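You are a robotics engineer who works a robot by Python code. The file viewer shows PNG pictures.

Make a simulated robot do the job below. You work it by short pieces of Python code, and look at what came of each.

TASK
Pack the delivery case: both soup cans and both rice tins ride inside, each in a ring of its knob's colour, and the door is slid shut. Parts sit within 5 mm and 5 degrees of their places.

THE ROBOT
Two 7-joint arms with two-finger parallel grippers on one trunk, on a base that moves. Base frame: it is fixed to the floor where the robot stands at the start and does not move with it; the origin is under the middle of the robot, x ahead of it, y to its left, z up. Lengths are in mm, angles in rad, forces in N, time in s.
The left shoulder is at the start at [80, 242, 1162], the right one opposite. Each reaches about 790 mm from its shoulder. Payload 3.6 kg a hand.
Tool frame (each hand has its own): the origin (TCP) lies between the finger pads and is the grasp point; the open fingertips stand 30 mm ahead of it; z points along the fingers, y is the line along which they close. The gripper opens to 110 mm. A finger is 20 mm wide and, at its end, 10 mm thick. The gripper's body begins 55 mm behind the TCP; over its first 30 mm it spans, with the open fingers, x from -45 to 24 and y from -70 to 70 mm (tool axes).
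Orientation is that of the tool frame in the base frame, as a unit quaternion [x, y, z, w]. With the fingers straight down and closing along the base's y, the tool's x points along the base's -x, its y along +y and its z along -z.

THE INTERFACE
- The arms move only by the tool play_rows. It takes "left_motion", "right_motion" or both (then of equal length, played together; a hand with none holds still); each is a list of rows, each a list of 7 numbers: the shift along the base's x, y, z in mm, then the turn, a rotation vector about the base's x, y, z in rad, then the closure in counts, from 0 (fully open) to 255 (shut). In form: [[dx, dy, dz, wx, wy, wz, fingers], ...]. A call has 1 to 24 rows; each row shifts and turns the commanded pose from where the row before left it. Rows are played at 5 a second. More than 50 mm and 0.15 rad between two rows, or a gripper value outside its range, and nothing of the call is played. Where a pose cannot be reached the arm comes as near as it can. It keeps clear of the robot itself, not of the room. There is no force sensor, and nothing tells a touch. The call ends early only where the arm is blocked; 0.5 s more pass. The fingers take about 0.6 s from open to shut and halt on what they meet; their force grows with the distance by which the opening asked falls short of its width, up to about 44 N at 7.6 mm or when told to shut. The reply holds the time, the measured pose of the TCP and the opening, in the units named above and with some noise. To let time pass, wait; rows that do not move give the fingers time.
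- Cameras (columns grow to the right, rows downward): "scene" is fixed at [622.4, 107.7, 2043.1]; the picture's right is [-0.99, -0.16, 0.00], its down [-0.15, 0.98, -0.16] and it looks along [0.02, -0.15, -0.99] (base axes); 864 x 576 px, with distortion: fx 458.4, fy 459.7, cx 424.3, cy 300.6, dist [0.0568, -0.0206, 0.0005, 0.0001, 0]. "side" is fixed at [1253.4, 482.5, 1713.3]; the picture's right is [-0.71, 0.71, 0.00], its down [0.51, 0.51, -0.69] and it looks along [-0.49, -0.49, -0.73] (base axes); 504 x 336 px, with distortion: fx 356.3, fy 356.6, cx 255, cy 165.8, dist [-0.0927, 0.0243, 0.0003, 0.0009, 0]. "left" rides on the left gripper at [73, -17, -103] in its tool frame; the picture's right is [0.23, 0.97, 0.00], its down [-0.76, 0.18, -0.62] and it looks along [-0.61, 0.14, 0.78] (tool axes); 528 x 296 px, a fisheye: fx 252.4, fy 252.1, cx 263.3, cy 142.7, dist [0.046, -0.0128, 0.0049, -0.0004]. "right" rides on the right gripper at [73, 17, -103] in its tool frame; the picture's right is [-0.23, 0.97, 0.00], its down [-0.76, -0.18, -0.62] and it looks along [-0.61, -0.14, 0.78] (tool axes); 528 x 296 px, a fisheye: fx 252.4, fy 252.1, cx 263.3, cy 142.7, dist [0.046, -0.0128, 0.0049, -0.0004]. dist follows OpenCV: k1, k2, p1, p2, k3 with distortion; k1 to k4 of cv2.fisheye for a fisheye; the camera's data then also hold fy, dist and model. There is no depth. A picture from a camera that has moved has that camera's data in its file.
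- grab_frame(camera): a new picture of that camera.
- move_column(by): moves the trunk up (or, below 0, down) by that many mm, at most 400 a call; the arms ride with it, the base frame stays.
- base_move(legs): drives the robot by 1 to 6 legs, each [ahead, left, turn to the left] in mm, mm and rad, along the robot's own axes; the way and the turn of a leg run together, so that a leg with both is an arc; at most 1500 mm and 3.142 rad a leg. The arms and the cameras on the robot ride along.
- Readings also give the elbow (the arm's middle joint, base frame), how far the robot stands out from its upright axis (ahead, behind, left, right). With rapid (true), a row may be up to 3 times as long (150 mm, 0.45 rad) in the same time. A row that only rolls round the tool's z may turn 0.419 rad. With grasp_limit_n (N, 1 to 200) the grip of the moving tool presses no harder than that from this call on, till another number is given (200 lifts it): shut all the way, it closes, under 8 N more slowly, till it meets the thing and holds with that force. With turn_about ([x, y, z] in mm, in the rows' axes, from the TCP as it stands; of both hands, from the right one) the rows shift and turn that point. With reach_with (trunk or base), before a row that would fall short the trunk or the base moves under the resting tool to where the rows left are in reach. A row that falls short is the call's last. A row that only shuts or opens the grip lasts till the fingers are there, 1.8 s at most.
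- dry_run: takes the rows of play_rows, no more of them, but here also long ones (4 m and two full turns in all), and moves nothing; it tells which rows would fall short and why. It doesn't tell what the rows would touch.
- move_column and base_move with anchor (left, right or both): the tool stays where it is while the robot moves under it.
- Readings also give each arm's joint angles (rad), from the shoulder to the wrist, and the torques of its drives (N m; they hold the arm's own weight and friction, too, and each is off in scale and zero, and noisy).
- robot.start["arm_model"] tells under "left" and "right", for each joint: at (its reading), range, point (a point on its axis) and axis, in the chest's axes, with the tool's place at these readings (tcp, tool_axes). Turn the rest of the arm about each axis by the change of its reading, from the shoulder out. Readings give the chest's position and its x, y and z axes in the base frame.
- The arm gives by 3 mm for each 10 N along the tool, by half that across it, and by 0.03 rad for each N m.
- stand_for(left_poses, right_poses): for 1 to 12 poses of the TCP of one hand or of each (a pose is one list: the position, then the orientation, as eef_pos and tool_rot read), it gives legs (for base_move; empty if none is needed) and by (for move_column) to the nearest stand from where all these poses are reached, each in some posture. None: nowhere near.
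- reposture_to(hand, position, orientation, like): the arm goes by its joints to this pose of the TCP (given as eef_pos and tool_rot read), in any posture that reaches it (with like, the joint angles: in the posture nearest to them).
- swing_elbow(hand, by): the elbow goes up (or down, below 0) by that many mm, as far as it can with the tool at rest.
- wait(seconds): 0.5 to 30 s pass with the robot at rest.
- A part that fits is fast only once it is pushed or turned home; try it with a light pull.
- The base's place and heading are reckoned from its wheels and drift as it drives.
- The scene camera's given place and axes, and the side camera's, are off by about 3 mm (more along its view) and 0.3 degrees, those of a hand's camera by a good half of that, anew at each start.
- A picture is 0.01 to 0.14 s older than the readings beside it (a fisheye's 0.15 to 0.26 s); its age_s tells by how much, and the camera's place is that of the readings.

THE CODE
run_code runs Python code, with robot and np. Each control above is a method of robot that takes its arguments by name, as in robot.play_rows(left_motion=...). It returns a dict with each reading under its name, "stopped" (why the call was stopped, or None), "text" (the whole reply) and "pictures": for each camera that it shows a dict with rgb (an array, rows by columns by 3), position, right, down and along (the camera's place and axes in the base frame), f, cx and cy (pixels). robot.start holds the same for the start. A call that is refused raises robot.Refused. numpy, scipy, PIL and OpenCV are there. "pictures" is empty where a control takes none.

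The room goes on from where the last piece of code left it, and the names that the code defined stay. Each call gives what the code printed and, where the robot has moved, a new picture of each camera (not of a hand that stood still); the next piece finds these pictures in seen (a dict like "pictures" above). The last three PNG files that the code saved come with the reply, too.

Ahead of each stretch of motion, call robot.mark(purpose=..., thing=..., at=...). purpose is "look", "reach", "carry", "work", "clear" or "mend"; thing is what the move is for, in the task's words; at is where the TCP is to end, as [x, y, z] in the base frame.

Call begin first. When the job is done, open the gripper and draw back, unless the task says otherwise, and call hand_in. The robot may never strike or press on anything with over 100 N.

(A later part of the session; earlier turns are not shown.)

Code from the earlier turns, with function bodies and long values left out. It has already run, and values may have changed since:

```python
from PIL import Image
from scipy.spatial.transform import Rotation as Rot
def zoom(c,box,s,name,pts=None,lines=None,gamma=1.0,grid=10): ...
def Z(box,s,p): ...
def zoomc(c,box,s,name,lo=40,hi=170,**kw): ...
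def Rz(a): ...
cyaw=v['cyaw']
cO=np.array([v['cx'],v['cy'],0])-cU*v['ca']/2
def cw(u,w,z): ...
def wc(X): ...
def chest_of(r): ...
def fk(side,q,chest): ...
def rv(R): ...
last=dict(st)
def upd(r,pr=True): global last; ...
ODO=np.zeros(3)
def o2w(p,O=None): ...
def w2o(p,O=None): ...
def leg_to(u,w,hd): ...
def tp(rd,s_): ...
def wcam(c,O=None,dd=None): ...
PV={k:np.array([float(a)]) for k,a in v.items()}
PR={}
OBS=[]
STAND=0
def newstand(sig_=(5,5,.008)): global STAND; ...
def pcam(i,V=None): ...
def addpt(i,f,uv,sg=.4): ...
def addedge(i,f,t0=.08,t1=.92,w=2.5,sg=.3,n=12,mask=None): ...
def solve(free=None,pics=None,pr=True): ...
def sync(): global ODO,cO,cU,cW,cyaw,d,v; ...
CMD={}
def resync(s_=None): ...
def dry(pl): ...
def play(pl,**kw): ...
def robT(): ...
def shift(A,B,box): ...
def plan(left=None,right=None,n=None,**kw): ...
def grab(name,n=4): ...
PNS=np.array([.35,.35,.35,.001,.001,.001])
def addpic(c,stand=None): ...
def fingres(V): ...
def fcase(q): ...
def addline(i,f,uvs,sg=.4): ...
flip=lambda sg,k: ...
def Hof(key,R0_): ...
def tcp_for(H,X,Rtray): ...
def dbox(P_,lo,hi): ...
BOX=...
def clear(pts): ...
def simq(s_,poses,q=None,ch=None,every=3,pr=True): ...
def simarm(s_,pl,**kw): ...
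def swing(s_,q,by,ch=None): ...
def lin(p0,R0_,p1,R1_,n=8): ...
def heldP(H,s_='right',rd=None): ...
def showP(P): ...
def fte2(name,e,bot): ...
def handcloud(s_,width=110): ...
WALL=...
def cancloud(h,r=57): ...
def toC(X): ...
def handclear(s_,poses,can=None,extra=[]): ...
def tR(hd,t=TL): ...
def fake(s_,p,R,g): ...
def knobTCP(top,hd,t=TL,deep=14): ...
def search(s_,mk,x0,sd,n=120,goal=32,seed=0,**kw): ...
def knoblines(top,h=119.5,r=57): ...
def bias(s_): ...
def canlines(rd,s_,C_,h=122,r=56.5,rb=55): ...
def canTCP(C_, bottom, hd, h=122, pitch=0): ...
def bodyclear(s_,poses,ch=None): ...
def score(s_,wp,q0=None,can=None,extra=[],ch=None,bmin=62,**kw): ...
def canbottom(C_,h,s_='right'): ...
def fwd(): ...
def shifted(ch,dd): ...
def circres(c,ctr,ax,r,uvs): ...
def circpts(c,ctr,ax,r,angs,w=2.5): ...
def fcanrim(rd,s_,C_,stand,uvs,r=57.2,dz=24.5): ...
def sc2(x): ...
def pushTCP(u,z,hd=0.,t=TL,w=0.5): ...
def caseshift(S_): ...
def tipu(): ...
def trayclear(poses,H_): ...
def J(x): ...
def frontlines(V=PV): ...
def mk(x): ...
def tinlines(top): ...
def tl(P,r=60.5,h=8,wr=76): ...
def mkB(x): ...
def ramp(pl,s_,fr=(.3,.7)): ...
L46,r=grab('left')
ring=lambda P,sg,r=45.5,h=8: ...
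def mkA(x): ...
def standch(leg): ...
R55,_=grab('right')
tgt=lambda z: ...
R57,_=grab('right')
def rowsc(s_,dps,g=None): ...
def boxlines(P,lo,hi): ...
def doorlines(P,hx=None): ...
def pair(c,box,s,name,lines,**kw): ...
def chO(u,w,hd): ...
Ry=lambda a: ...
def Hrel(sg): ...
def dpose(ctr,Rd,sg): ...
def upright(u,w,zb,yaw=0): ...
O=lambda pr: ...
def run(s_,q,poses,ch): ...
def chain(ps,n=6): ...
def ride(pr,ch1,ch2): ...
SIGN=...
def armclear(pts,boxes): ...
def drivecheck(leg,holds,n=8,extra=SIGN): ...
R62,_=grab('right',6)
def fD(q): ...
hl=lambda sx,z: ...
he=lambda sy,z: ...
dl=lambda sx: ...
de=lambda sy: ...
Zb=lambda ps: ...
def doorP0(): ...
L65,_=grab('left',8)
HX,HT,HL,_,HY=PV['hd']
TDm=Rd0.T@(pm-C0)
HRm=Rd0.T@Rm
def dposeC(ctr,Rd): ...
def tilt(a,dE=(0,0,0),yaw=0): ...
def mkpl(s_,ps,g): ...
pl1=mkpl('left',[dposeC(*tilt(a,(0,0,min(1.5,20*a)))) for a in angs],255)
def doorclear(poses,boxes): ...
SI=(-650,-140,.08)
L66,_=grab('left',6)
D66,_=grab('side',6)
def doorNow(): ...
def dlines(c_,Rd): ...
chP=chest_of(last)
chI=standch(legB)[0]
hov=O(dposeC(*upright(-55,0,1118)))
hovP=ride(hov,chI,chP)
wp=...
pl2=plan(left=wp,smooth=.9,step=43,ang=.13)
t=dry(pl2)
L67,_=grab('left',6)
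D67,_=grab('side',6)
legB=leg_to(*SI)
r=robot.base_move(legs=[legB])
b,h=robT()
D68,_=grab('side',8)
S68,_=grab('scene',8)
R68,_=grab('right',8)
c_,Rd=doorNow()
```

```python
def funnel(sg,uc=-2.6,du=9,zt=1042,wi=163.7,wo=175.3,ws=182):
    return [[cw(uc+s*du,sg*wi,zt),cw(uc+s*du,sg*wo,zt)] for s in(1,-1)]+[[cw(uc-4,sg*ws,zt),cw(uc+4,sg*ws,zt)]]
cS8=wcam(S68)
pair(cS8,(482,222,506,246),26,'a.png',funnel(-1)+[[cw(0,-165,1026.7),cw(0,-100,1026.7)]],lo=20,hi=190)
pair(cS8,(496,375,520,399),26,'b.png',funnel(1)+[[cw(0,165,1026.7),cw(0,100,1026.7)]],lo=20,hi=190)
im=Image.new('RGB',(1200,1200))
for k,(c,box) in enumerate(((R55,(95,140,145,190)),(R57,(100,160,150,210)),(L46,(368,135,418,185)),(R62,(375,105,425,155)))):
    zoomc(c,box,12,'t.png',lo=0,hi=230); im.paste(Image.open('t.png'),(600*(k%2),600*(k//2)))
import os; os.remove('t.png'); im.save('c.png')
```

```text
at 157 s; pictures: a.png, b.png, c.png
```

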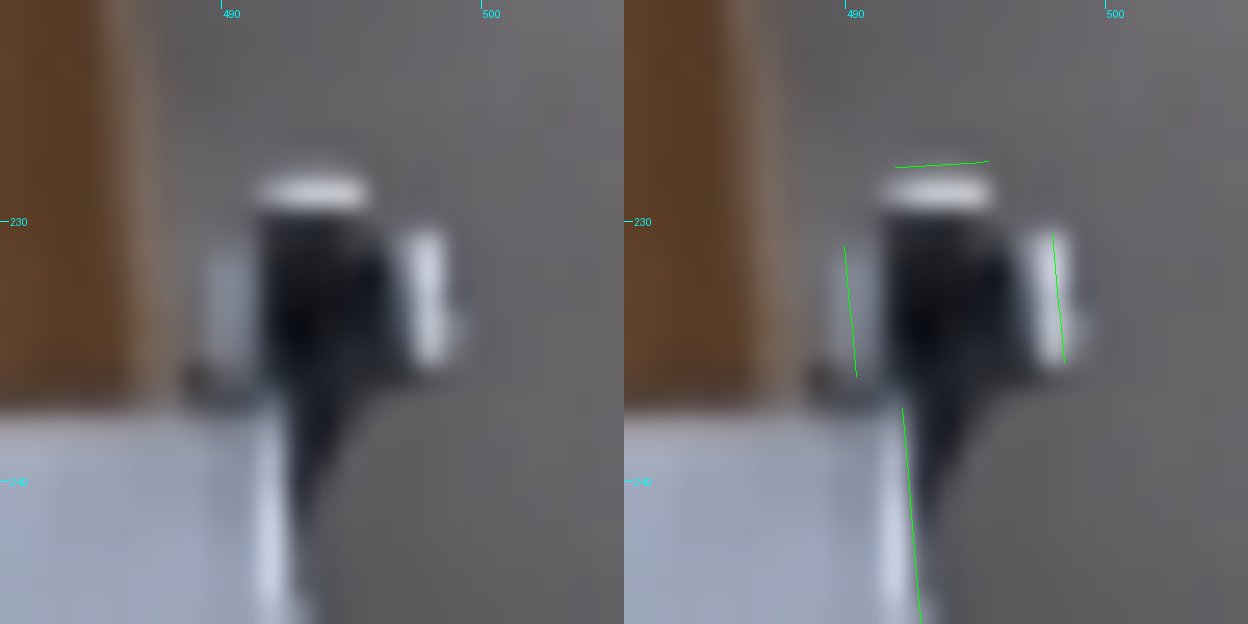

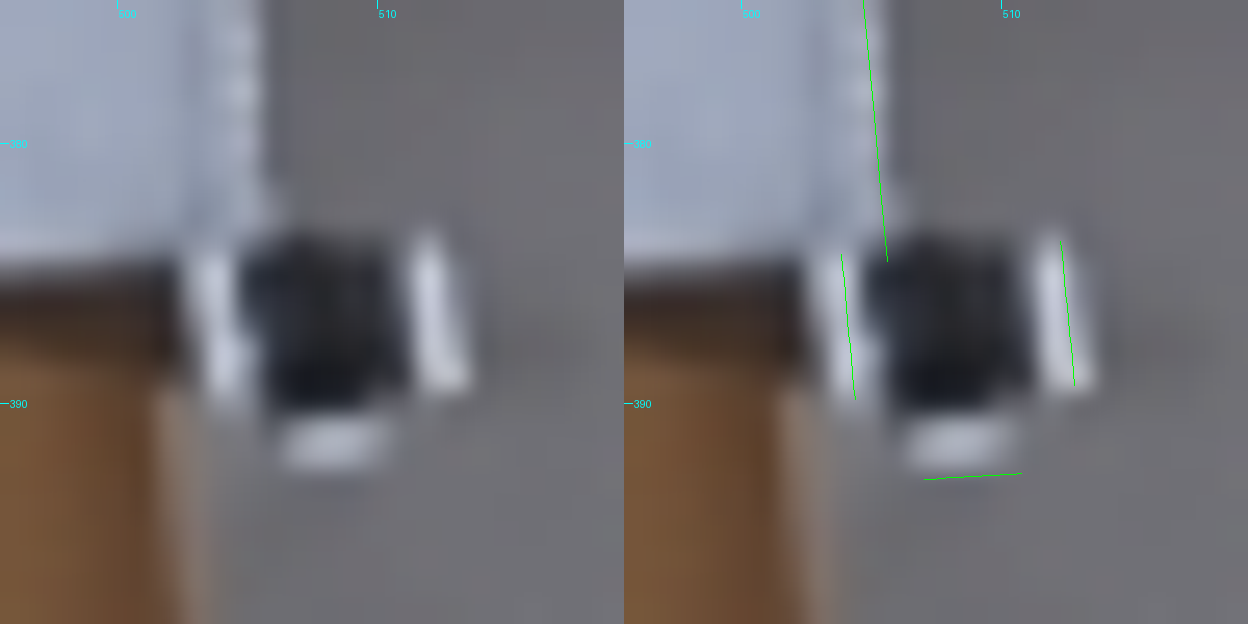

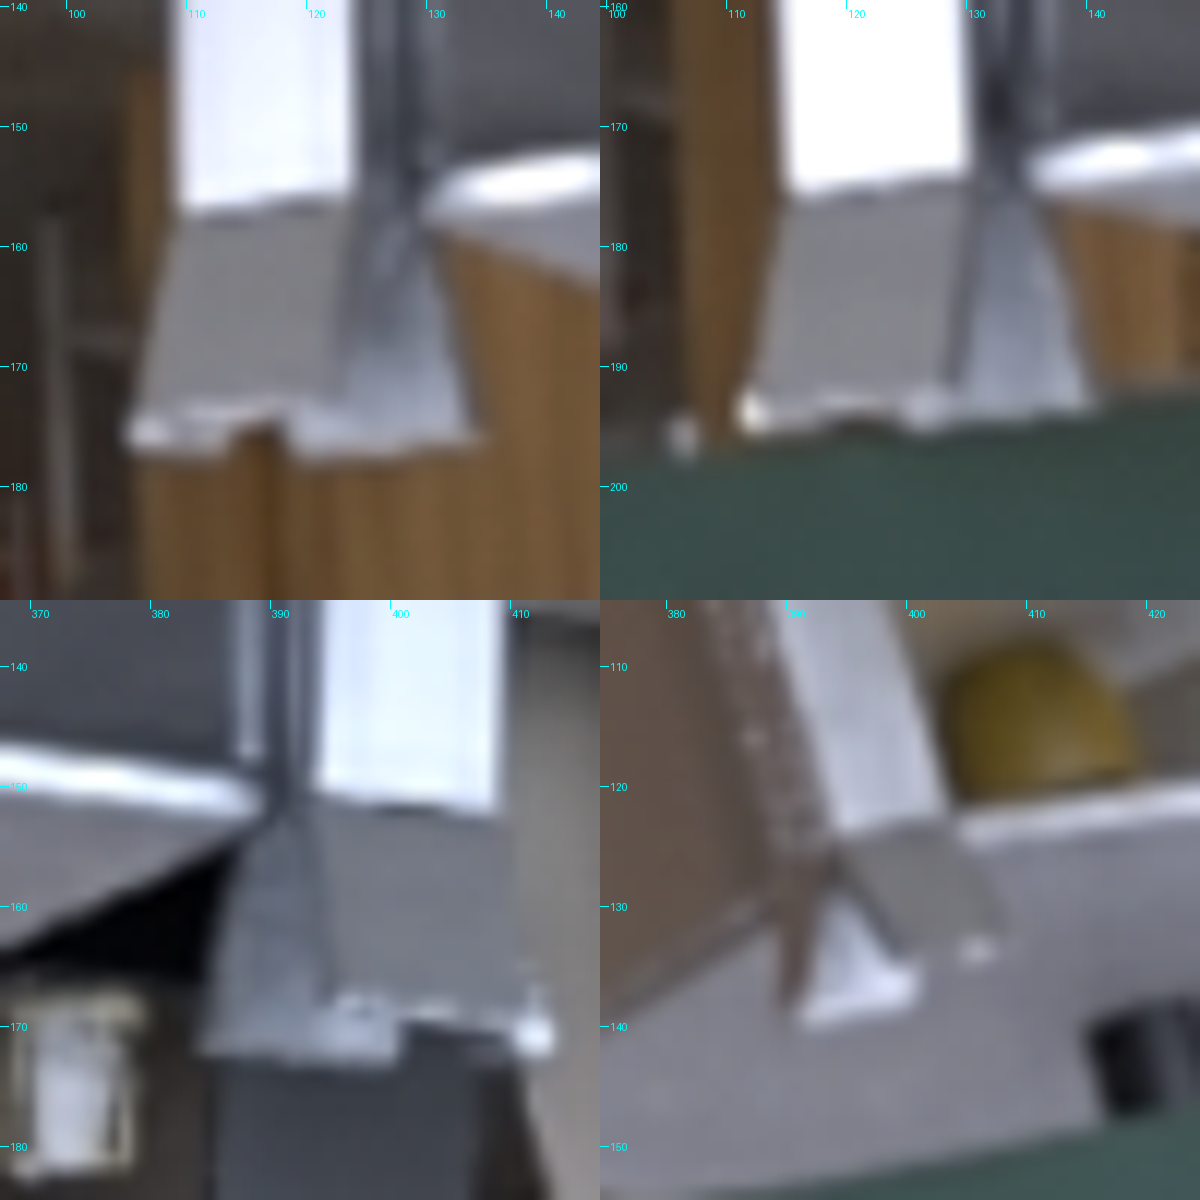

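```python
PV['dd']=np.array([270.5,342.5,4.]); PR['dd']=(PV['dd'].copy(),np.array([1.5,1.5,.7]))
# door pose in the case frame: bottom-edge centre (u,w,z) of the mid-plane, and a small rotation (about u,w,z)
def dpt(V,k,q):
    a,b,t=V['dd']; Pd=V[k]; q=np.array(q,float)*[t/2,b/2,a]
    X=Pd[:3]+q@Rot.from_rotvec(Pd[3:]).as_matrix().T
    return X@Rz(cyaw).T+cO
fE=lambda k,A,B:(lambda V:dpt(V,k,[A,B]))
def dboxl(k): 
    return [dpt(PV,k,[[s,-1,0],[s,1,0],[s,1,1],[s,-1,1],[s,-1,0]]) for s in(1,-1)]
def guess():
    c_,Rd=doorNow(); Ru=upright(0,0,0)[1]
    return np.r_[wc(c_+Rd@[-135.3,0,-2]),Rz(-cyaw)@rv(Rd@Ru.T)]
PV['Pd1']=guess(); g1=PV['Pd1'].copy(); print(g1)
iS=addpic(S68); iD=addpic(D68); iR=addpic(R68)
n0=len(OBS)
for px,q in(((561.3,159.6),[1,-1,1]),((523.2,219.6),[1,-1,0]),((537.8,387.3),[1,1,0]),((587.4,393.2),[-1,1,1])): addpt(iS,lambda V,q=q:dpt(V,'Pd1',q),px,1.)
for px,q in(((268.4,54.2),[1,-1,0]),((368.8,86.7),[-1,1,0])): addpt(iD,lambda V,q=q:dpt(V,'Pd1',q),px,1.)
solve(free=['Pd1'],pics=[iS,iD]); del OBS[n0:]
def addS(i,k,w=1.6):
    return [addedge(i,fE(k,[1,-1,0],[1,1,0]),w=w,n=24),addedge(i,fE(k,[1,-1,0],[1,-1,1]),w=w),addedge(i,fE(k,[1,1,0],[1,1,1]),w=w),addedge(i,fE(k,[-1,-1,1],[-1,1,1]),w=1.2,n=24),addedge(i,fE(k,[1,-1,1],[1,1,1]),w=1.2,n=24)]
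def addD(i,k,t1=.7,w=1.8):
    return [addedge(i,fE(k,[1,-1,0],[1,1,0]),w=w,n=24),addedge(i,fE(k,[1,-1,0],[1,-1,1]),w=w,t1=t1),addedge(i,fE(k,[-1,1,0],[-1,1,1]),w=w,t1=t1)]
print(addS(iS,'Pd1'),addD(iD,'Pd1'))
solve(free=['Pd1','dd'],pics=[iS,iD]); print(PV['Pd1']-g1)
# the stand, from the case as the right camera sees it and from the door
PV['odo%d'%STAND]=ODO.copy()
Zc=lambda ps:[Z((340,0),4.6,p) for p in ps]
addline(iR,flip(-1,'lipi'),Zc([(222,12),(355,288),(458,592)]),.6); addline(iR,flip(-1,'lipo'),Zc([(196,12),(329,300),(430,598)]),.6)
addline(iR,fcase([[0,-165,1025.7],[0,165,1025.7]]),Zc([(480,594),(700,556),(850,529)]),.6)
print(addedge(iR,fE('Pd1',[-1,-1,0],[-1,1,0]),t0=.02,t1=.45,w=6),addedge(iR,fE('Pd1',[1,-1,0],[1,-1,1]),t0=.02,t1=.3,w=8))
zoom(pcam(iS),(470,150,620,460),3.6,'a.png',lines=dboxl('Pd1'))
zoom(pcam(iD),(230,0,400,160),6,'b.png',lines=dboxl('Pd1'))
```

```text
[ -51.7     8.3  1118.51    0.      0.      0.  ]
cost 5.3 n 30
Pd1 [ -51.1934   -0.0136 1116.94      0.0017    0.0084   -0.0167] +- [1.652 1.313 2.588 0.006 0.006 0.005] | 
[20, 11, 12, 24, 24] [23, 10, 4]
cost 8.8 n 149
Pd1 [ -50.1681    0.3683 1116.4908    0.0039    0.0033   -0.0188] +- [0.561 0.585 0.93  0.004 0.003 0.002] | dd [271.  342.6   3.6] +- [1.5 0.8 0.4] | 
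[ 1.53 -7.94 -2.02  0.    0.   -0.02]
8 7
at 157 s; pictures: a.png, b.png
```

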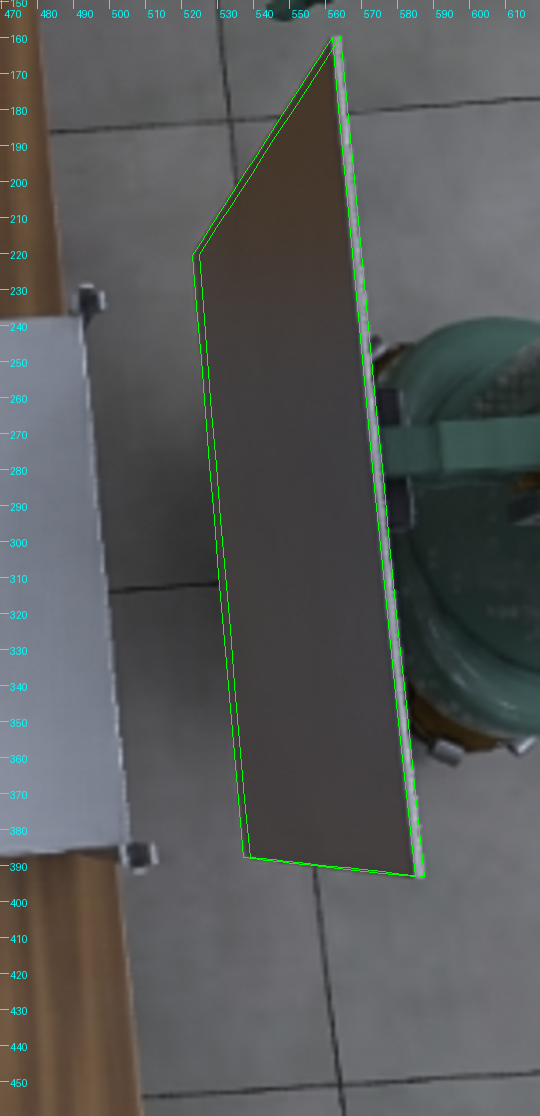

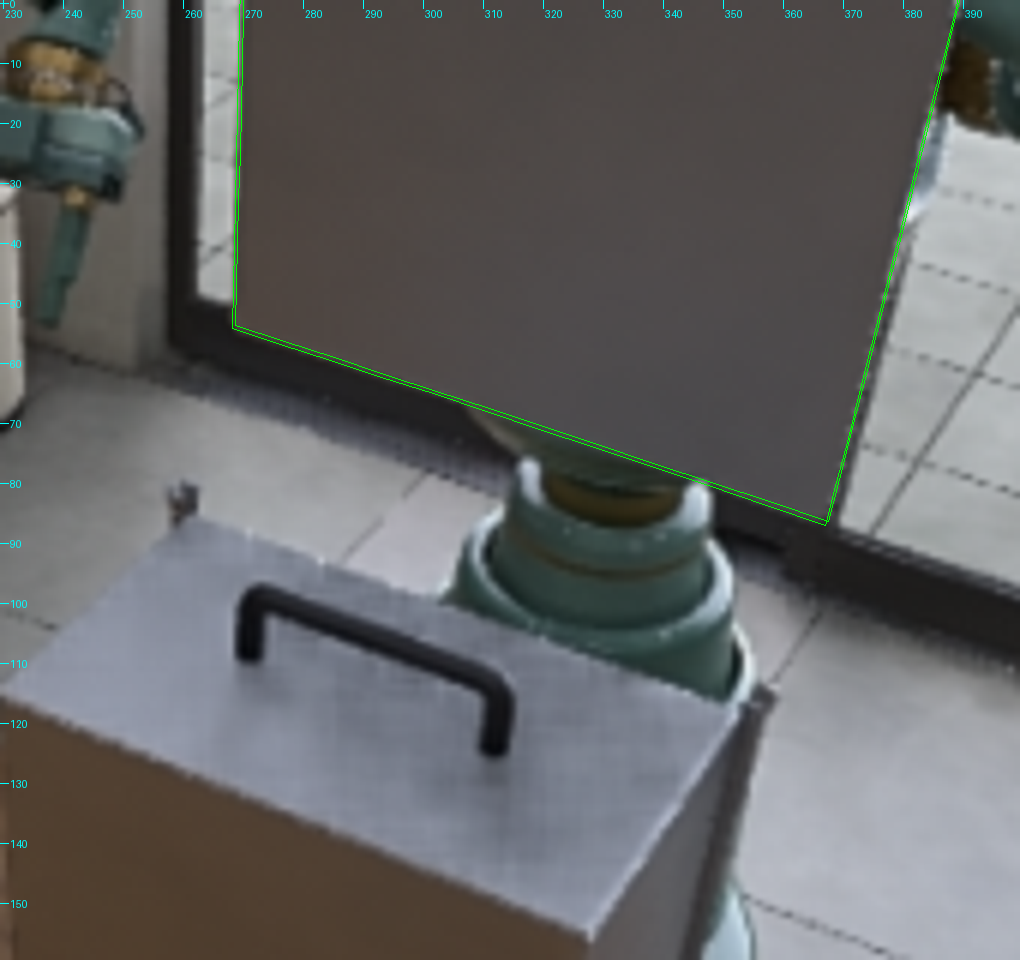

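```python
def kinres(rd,k,stand):
    p,R=tp(rd,'left'); Ru=upright(0,0,0)[1]
    def f(V,c=None):
        Od=V['odo%d'%stand]; Rd=Rz(Od[2])@R@HRm.T; c_=o2w(p,Od)-Rd@TDm
        g=np.r_[wc(c_+Rd@[-135.5,0,-2]),Rz(-cyaw)@rv(Rd@Ru.T)]
        return (V[k]-g-V['kin'])/np.array([1.2,1.2,1.2,.003,.003,.003])
    return f
PV['kin']=np.zeros(6); PR['kin']=(np.zeros(6),np.array([2,2,2.5,.005,.005,.005]))
OBS.append(('g',iS,kinres(dict(last),'Pd1',STAND),None,1.))
solve(free=['Pd1','dd','kin','odo%d'%STAND,'pn%d'%iR],pics=[iS,iD,iR]); print(np.round(PV['kin'],4).tolist(),np.round(PV['Pd1'],4).tolist(),np.round(ODO,4).tolist())
zoom(pcam(iR),(340,0,528,296),3.8,'c.png',lines=dboxl('Pd1')+frontlines()+funnel(-1))
def moveDoor(Pnow,Pto):
    # rigid move of the commanded hand pose that takes the door from Pnow to Pto (case-frame poses)
    Rc=Rz(cyaw); dR=Rc@Rot.from_rotvec(Pto[3:]).as_matrix()@Rot.from_rotvec(Pnow[3:]).as_matrix().T@Rc.T
    p=o2w(CMD['left'][0]); R=Rz(ODO[2])@CMD['left'][1]
    return cw(*Pto[:3])+dR@(p-cw(*Pnow[:3])),dR@R
wp=[moveDoor(PV['Pd1'],np.array([-6,0,1078,0,0,0.])),moveDoor(PV['Pd1'],np.array([-2.6,0,1048,0,0,0.]))]
pl=plan(left=wp,smooth=.9,step=26,n=6); print(np.round(pl['left'][0],3).tolist()); print(run('left',np.array(last['left_joint angles']),pl['left'][1],chest_of(last))[1])
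```

```text
cost 17.1 n 194
Pd1 [ -50.1342    0.6518 1116.8623    0.0035    0.0039   -0.0181] +- [0.486 0.487 0.625 0.003 0.002 0.002] | dd [271.2 342.    3.6] +- [1.5 0.8 0.4] | kin [ 0.2 -0.5 -1.2  0.   0.  -0. ] +- [1.7 1.6 1.3 0.  0.  0. ] | odo8 [ 5.1948 -5.4715 -0.0125] +- [1.6 1.9 0. ] | 
[0.1515, -0.4899, -1.1973, 0.0009, 0.0017, -0.0113] [-50.1342, 0.6518, 1116.8623, 0.0035, 0.0039, -0.0181] [5.1948, -5.4715, -0.0125]
[[7.577, 1.698, -7.005, -0.0, -0.001, 0.003, 255.0], [13.776, 3.088, -12.737, -0.001, -0.001, 0.006, 255.0], [11.595, 2.603, -13.885, -0.001, -0.001, 0.006, 255.0], [8.939, 2.014, -15.284, -0.0, -0.001, 0.003, 255.0], [2.877, 0.66, -13.478, 0.0, 0.0, 0.0, 255.0], [0.729, 0.172, -6.613, 0.0, 0.0, 0.0, 255.0]]
mm 0.54(j4) cl 289 e 0 wd 381-395 dq 0.06 q [ 1.88  0.54 -1.35  1.92  0.76 -1.64  0.26] elb [-317.  264. 1206.]
at 157 s; pictures: c.png
```

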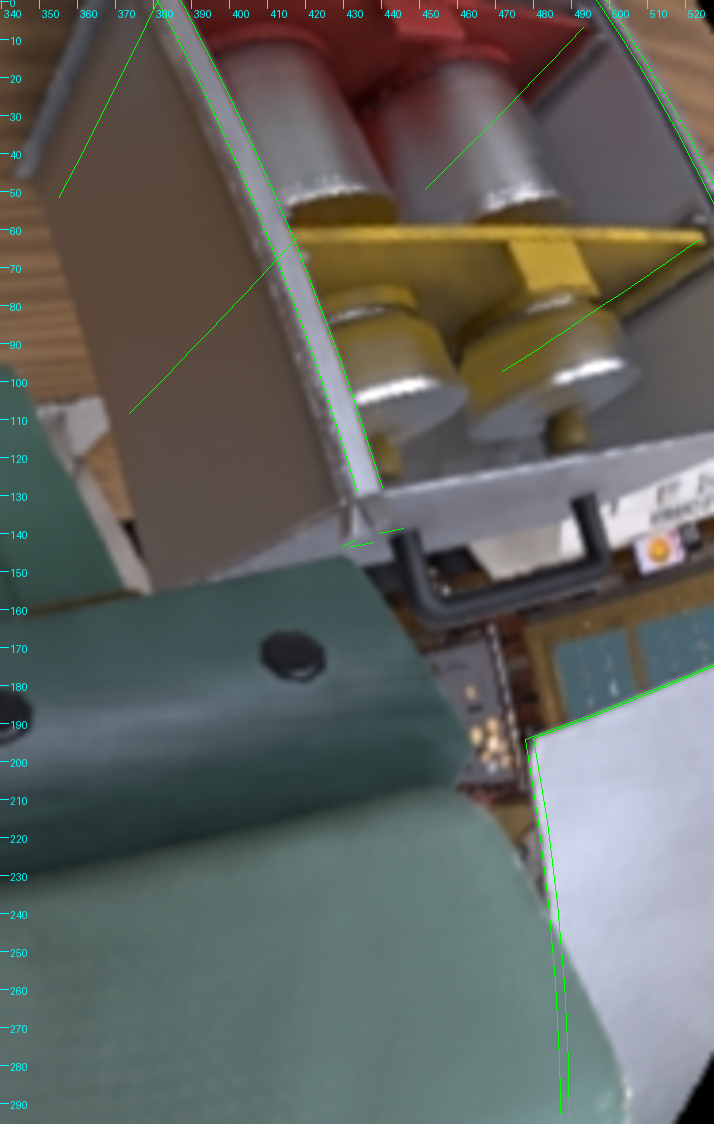

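```python
t=dry(pl); print(t); assert 'every row' in t
r=play(pl); print(last['left_joint torques']); tqH=np.array(last['left_joint torques'])
def fitDoor(k,t1=.85,useR=True,name=True):
    global Sx,Dx,Rx,Lx,iS,iD,iR
    Sx,_=grab('scene',8); Dx,_=grab('side',8); Rx,_=grab('right',8); Lx,_=grab('left',4)
    iS=addpic(Sx); iD=addpic(Dx); iR=addpic(Rx); PV['pn%d'%iR]=PV['pn%d'%iR0].copy(); PR['pn%d'%iR]=(PV['pn%d'%iR0].copy(),PNS*.7)
    PV[k]=guess()+PV['kin']; g=PV[k].copy()
    OBS.append(('g',iS,kinres(dict(last),k,STAND),None,1.))
    return g
iR0=iR
g=fitDoor('Pd2'); print(addS(iS,'Pd2',w=2),addD(iD,'Pd2',.85),addedge(iR,fE('Pd2',[-1,-1,0],[-1,1,0]),t0=.05,t1=.6,w=3))
solve(free=['Pd2','pn%d'%iR],pics=[iS,iD,iR]); print(np.round(g,4).tolist(),np.round(PV['Pd2'],4).tolist())
pair(pcam(iS),(480,212,512,246),19,'a.png',funnel(-1)+dboxl('Pd2'),lo=20,hi=190)
pair(pcam(iS),(494,370,526,404),19,'b.png',funnel(1)+dboxl('Pd2'),lo=20,hi=190)
pair(pcam(iR),(410,110,475,180),9.5,'c.png',funnel(-1)+dboxl('Pd2'),lo=0,hi=230)
```

```text
6 rows: every row is in reach
t 158.6 stopped None
  left pos [433.9, -61.8, 1278.3] case [ -38.6    1.4 1278.3] w 15.7 q [1.868, 0.538, -1.333, 1.925, 0.754, -1.644, 0.248] elb [-317.  265. 1202.]
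  right pos [411.7, -475.5, 1045.3] case [-155.2 -396.1 1045.3] w 54.8 q [2.405, 1.269, -2.166, 2.346, -2.335, 1.309, -2.423] elb [-433. -657. 1220.]
  err left [-0.3  0.7 -0.4] [ 3. -1. -2.] mrad
["left joints allow a turn about the tool's z of: [4.014, -4.014]"]
[23.64, 0.01, 9.21, 0.18, -1.11, -0.38, 0.04]
[20, 12, 11, 24, 24] [19, 11, 10] 8
cost 19.5 n 169
Pd2 [  -0.2454    1.9729 1048.5944    0.0022   -0.0108   -0.0021] +- [0.506 0.439 0.462 0.002 0.002 0.002] | 
[-2.3346, 1.4681, 1048.1273, 0.0025, -0.0027, -0.0] [-0.2454, 1.9729, 1048.5944, 0.0022, -0.0108, -0.0021]
at 159 s; pictures: scene, left, side, a.png, b.png, c.png
```

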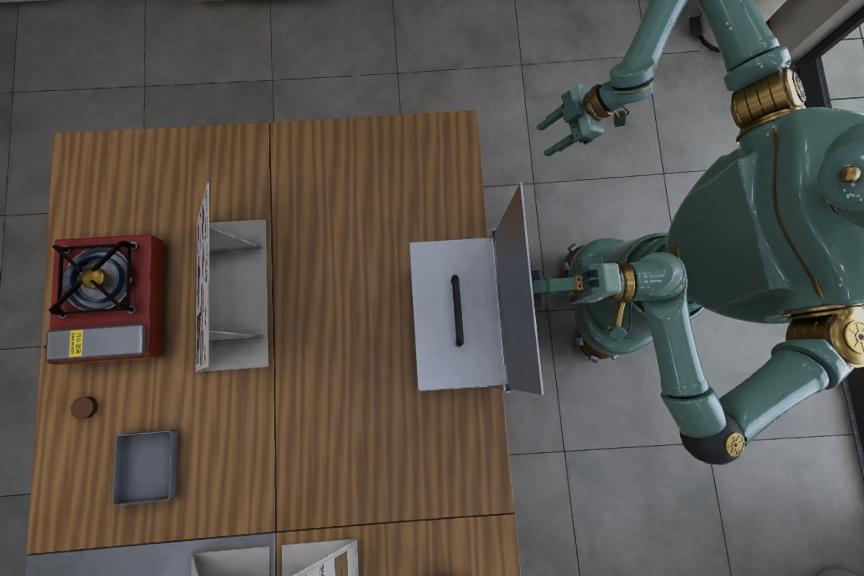

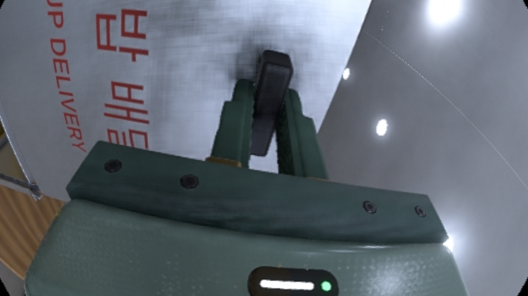

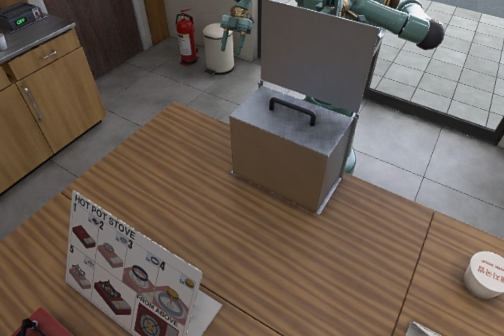

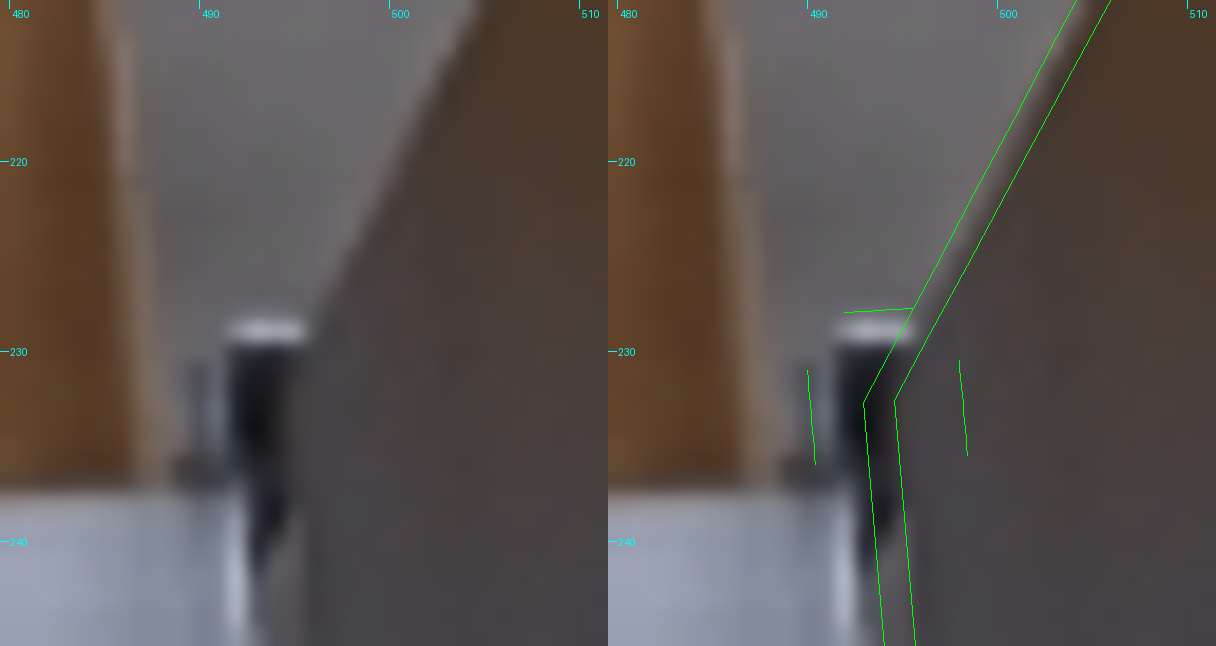

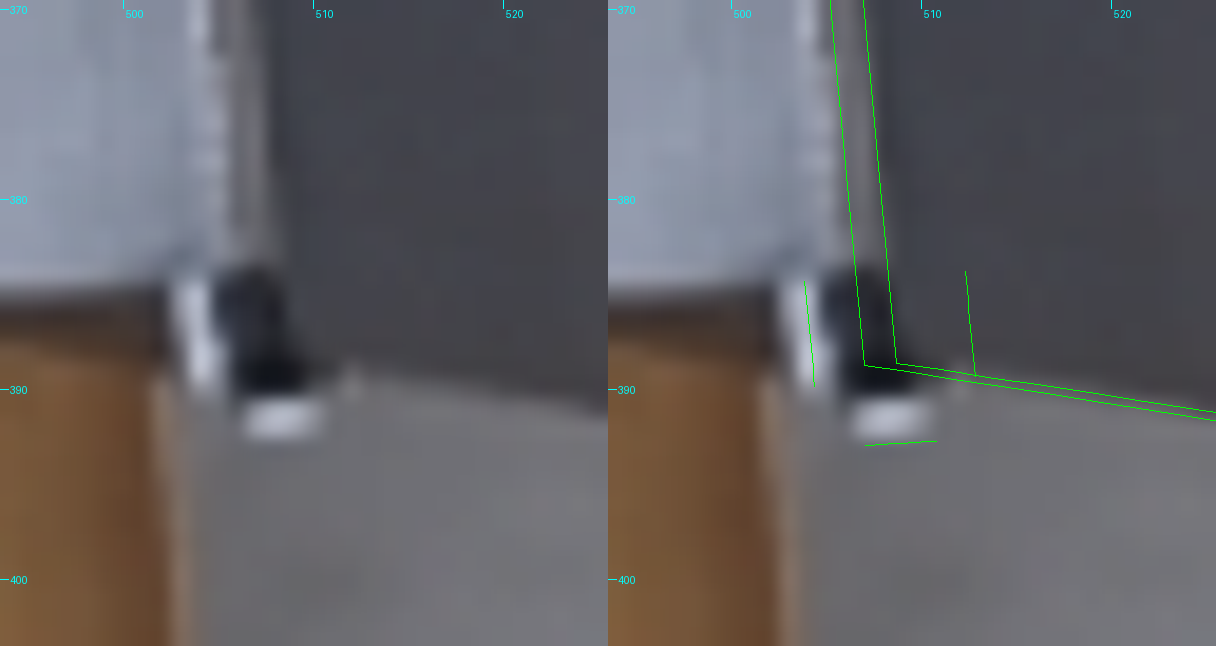

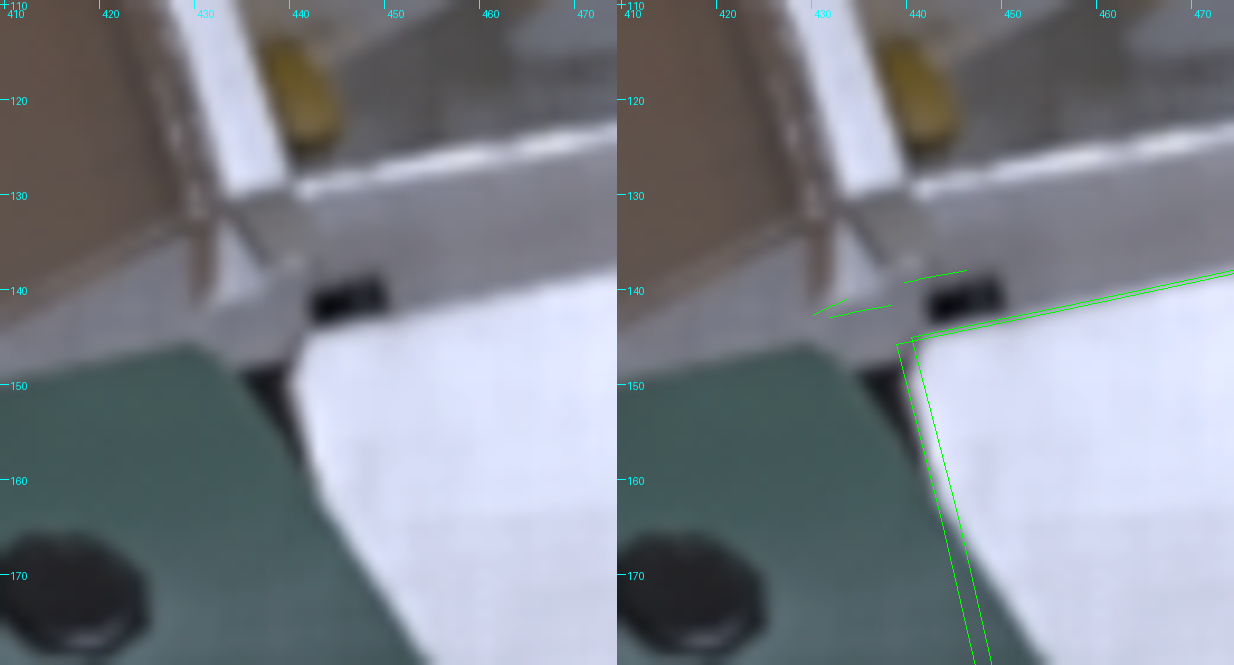

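```python
OBS[:]=[o for o in OBS if not(o[1] in(iS,iD,iR) and o[0]=='e')]
PV['Pd2']=g.copy(); PV['Pd2'][0]=-4.8; PV['Pd2'][4]=.004
k='Pd2'
print(addedge(iS,fE(k,[1,-1,0],[1,1,0]),w=1.0,n=24),addS(iS,k,w=1.0),addD(iD,k,.85),addedge(iR,fE(k,[-1,-1,0],[-1,1,0]),t0=.05,t1=.6,w=3))
addline(iR,fE(k,[1,-1,0],[1,-1,1]),[Z((410,110),9.5,p) for p in((292,385),(310,455))],.5)
solve(free=['Pd2','pn%d'%iR],pics=[iS,iD,iR]); print(np.round(g,4).tolist(),np.round(PV['Pd2'],4).tolist())
pair(pcam(iS),(480,212,512,246),19,'a.png',funnel(-1)+dboxl('Pd2'),lo=20,hi=190)
pair(pcam(iS),(494,370,526,404),19,'b.png',funnel(1)+dboxl('Pd2'),lo=20,hi=190)
pair(wcam(Lx),(0,150,70,225),8.5,'c.png',funnel(-1)+dboxl('Pd2')+frontlines(),lo=0,hi=200)
```

```text
11 [11, 11, 11, 24, 24] [20, 11, 10] 8
cost 12.4 n 173
Pd2 [  -3.3188    1.1661 1048.2811   -0.0018    0.0002    0.0009] +- [0.325 0.458 0.467 0.003 0.001 0.002] | 
[-2.3346, 1.4681, 1048.1273, 0.0025, -0.0027, -0.0] [-3.3188, 1.1661, 1048.2811, -0.0018, 0.0002, 0.0009]
at 159 s; pictures: a.png, b.png, c.png
```

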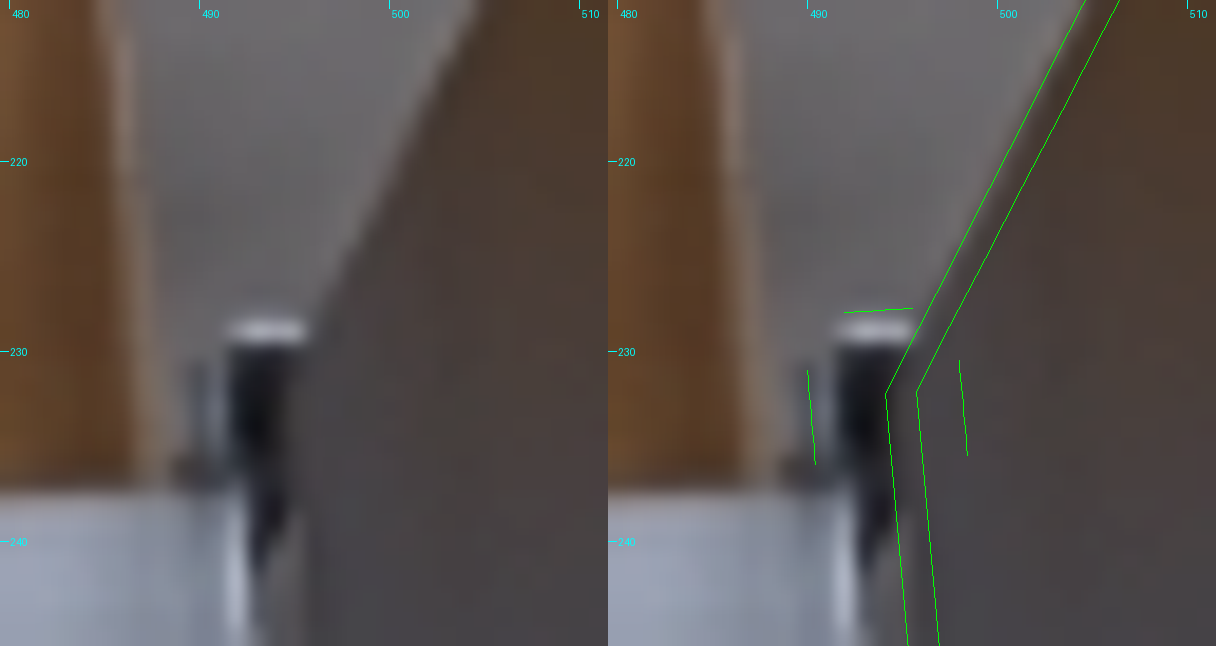

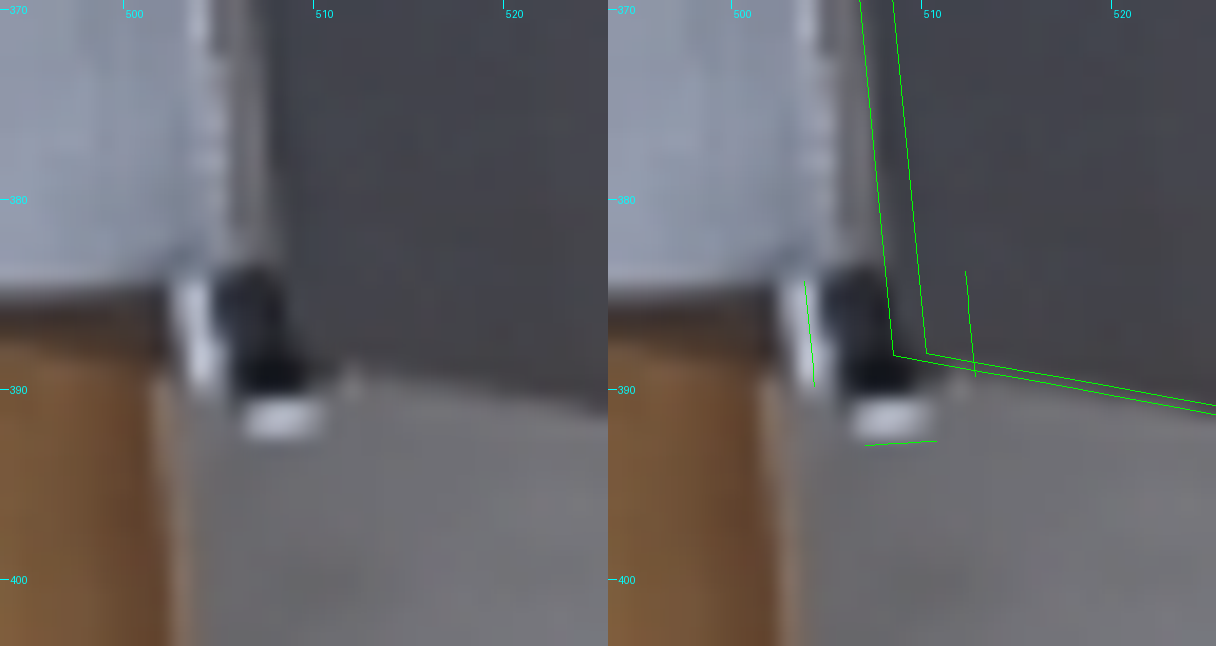

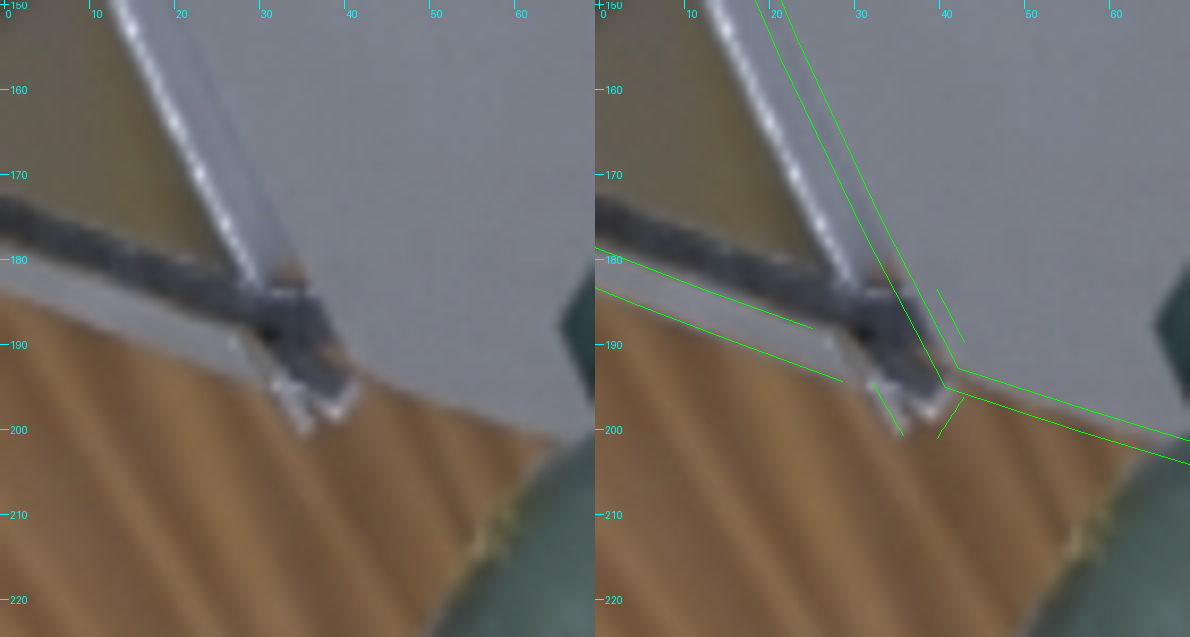

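```python
robot.mark(purpose='work',thing='door, slide it shut',at=[float(a) for a in w2o(moveDoor(PV['Pd2'],np.array([-2.6,0,762,0,0,0.]))[0])])
r=play(rowsc('left',[[.7,-1.1,-5],[.1,-.1,-8],[0,0,-9],[0,0,-8]])); print(last['left_joint torques'],tqH, guess()+PV['kin'])
e=bias('left')
if abs(e[2])<2.5 and np.linalg.norm(e)<4 and abs(last['left_joint torques'][0]-tqH[0])<4:
    r=play(rowsc('left',[[0,0,-8],[0,0,-12],[0,0,-12],[0,0,-8]])); print(last['left_joint torques'], guess()+PV['kin'])
g=fitDoor('Pd3'); print(np.round(g,4).tolist())
pair(pcam(iR),(400,80,475,180),8,'c.png',funnel(-1)+dboxl('Pd3'),lo=0,hi=230)
pair(wcam(Lx),(0,150,70,225),8.5,'b.png',funnel(-1)+dboxl('Pd3')+frontlines(),lo=0,hi=200)
pair(pcam(iS),(480,180,560,410),5,'a.png',dboxl('Pd3'),lo=20,hi=190)
```

```text
t 159.7 stopped None
  left pos [434.9, -64.1, 1247.7] case [ -38.1   -1.  1247.7] w 15.7 q [1.817, 0.545, -1.375, 1.957, 0.684, -1.648, 0.302] elb [-315.  266. 1188.]
  right pos [411.6, -475.5, 1045.2] case [-155.3 -396.1 1045.2] w 54.8 q [2.403, 1.267, -2.168, 2.346, -2.337, 1.307, -2.423] elb [-433. -657. 1220.]
  err left [-0.3 -0.7 -1. ] [ 3. -1. -2.] mrad
["left joints allow a turn about the tool's z of: [4.189, -4.189]"]
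[24.54, -0.14, 10.32, 0.01, -1.08, -0.52, 0.03] [23.64  0.01  9.21  0.18 -1.11 -0.38  0.04] [  -1.89   -1.   1017.53    0.     -0.     -0.  ]
t 160.8 stopped None
  left pos [435.9, -65.8, 1208.9] case [ -37.6   -2.9 1208.9] w 15.7 q [1.735, 0.553, -1.408, 1.986, 0.583, -1.649, 0.349] elb [-316.  267. 1165.]
  right pos [411.7, -475.4, 1045.2] case [-155.2 -396.  1045.2] w 54.8 q [2.403, 1.269, -2.168, 2.346, -2.337, 1.307, -2.423] elb [-433. -657. 1220.]
  err left [ 0.7 -2.4  0.2] [ 3. -1. -2.] mrad
["left joints allow a turn about the tool's z of: [4.189, -4.189]"]
[23.85, 0.68, 9.96, 0.34, -1.15, -0.54, -0.04] [ -1.31  -2.88 978.73   0.    -0.    -0.  ]
[-1.3066, -2.8842, 978.7273, 0.0025, -0.0027, -0.0]
at 161 s; pictures: scene, left, side, c.png, b.png, a.png
```

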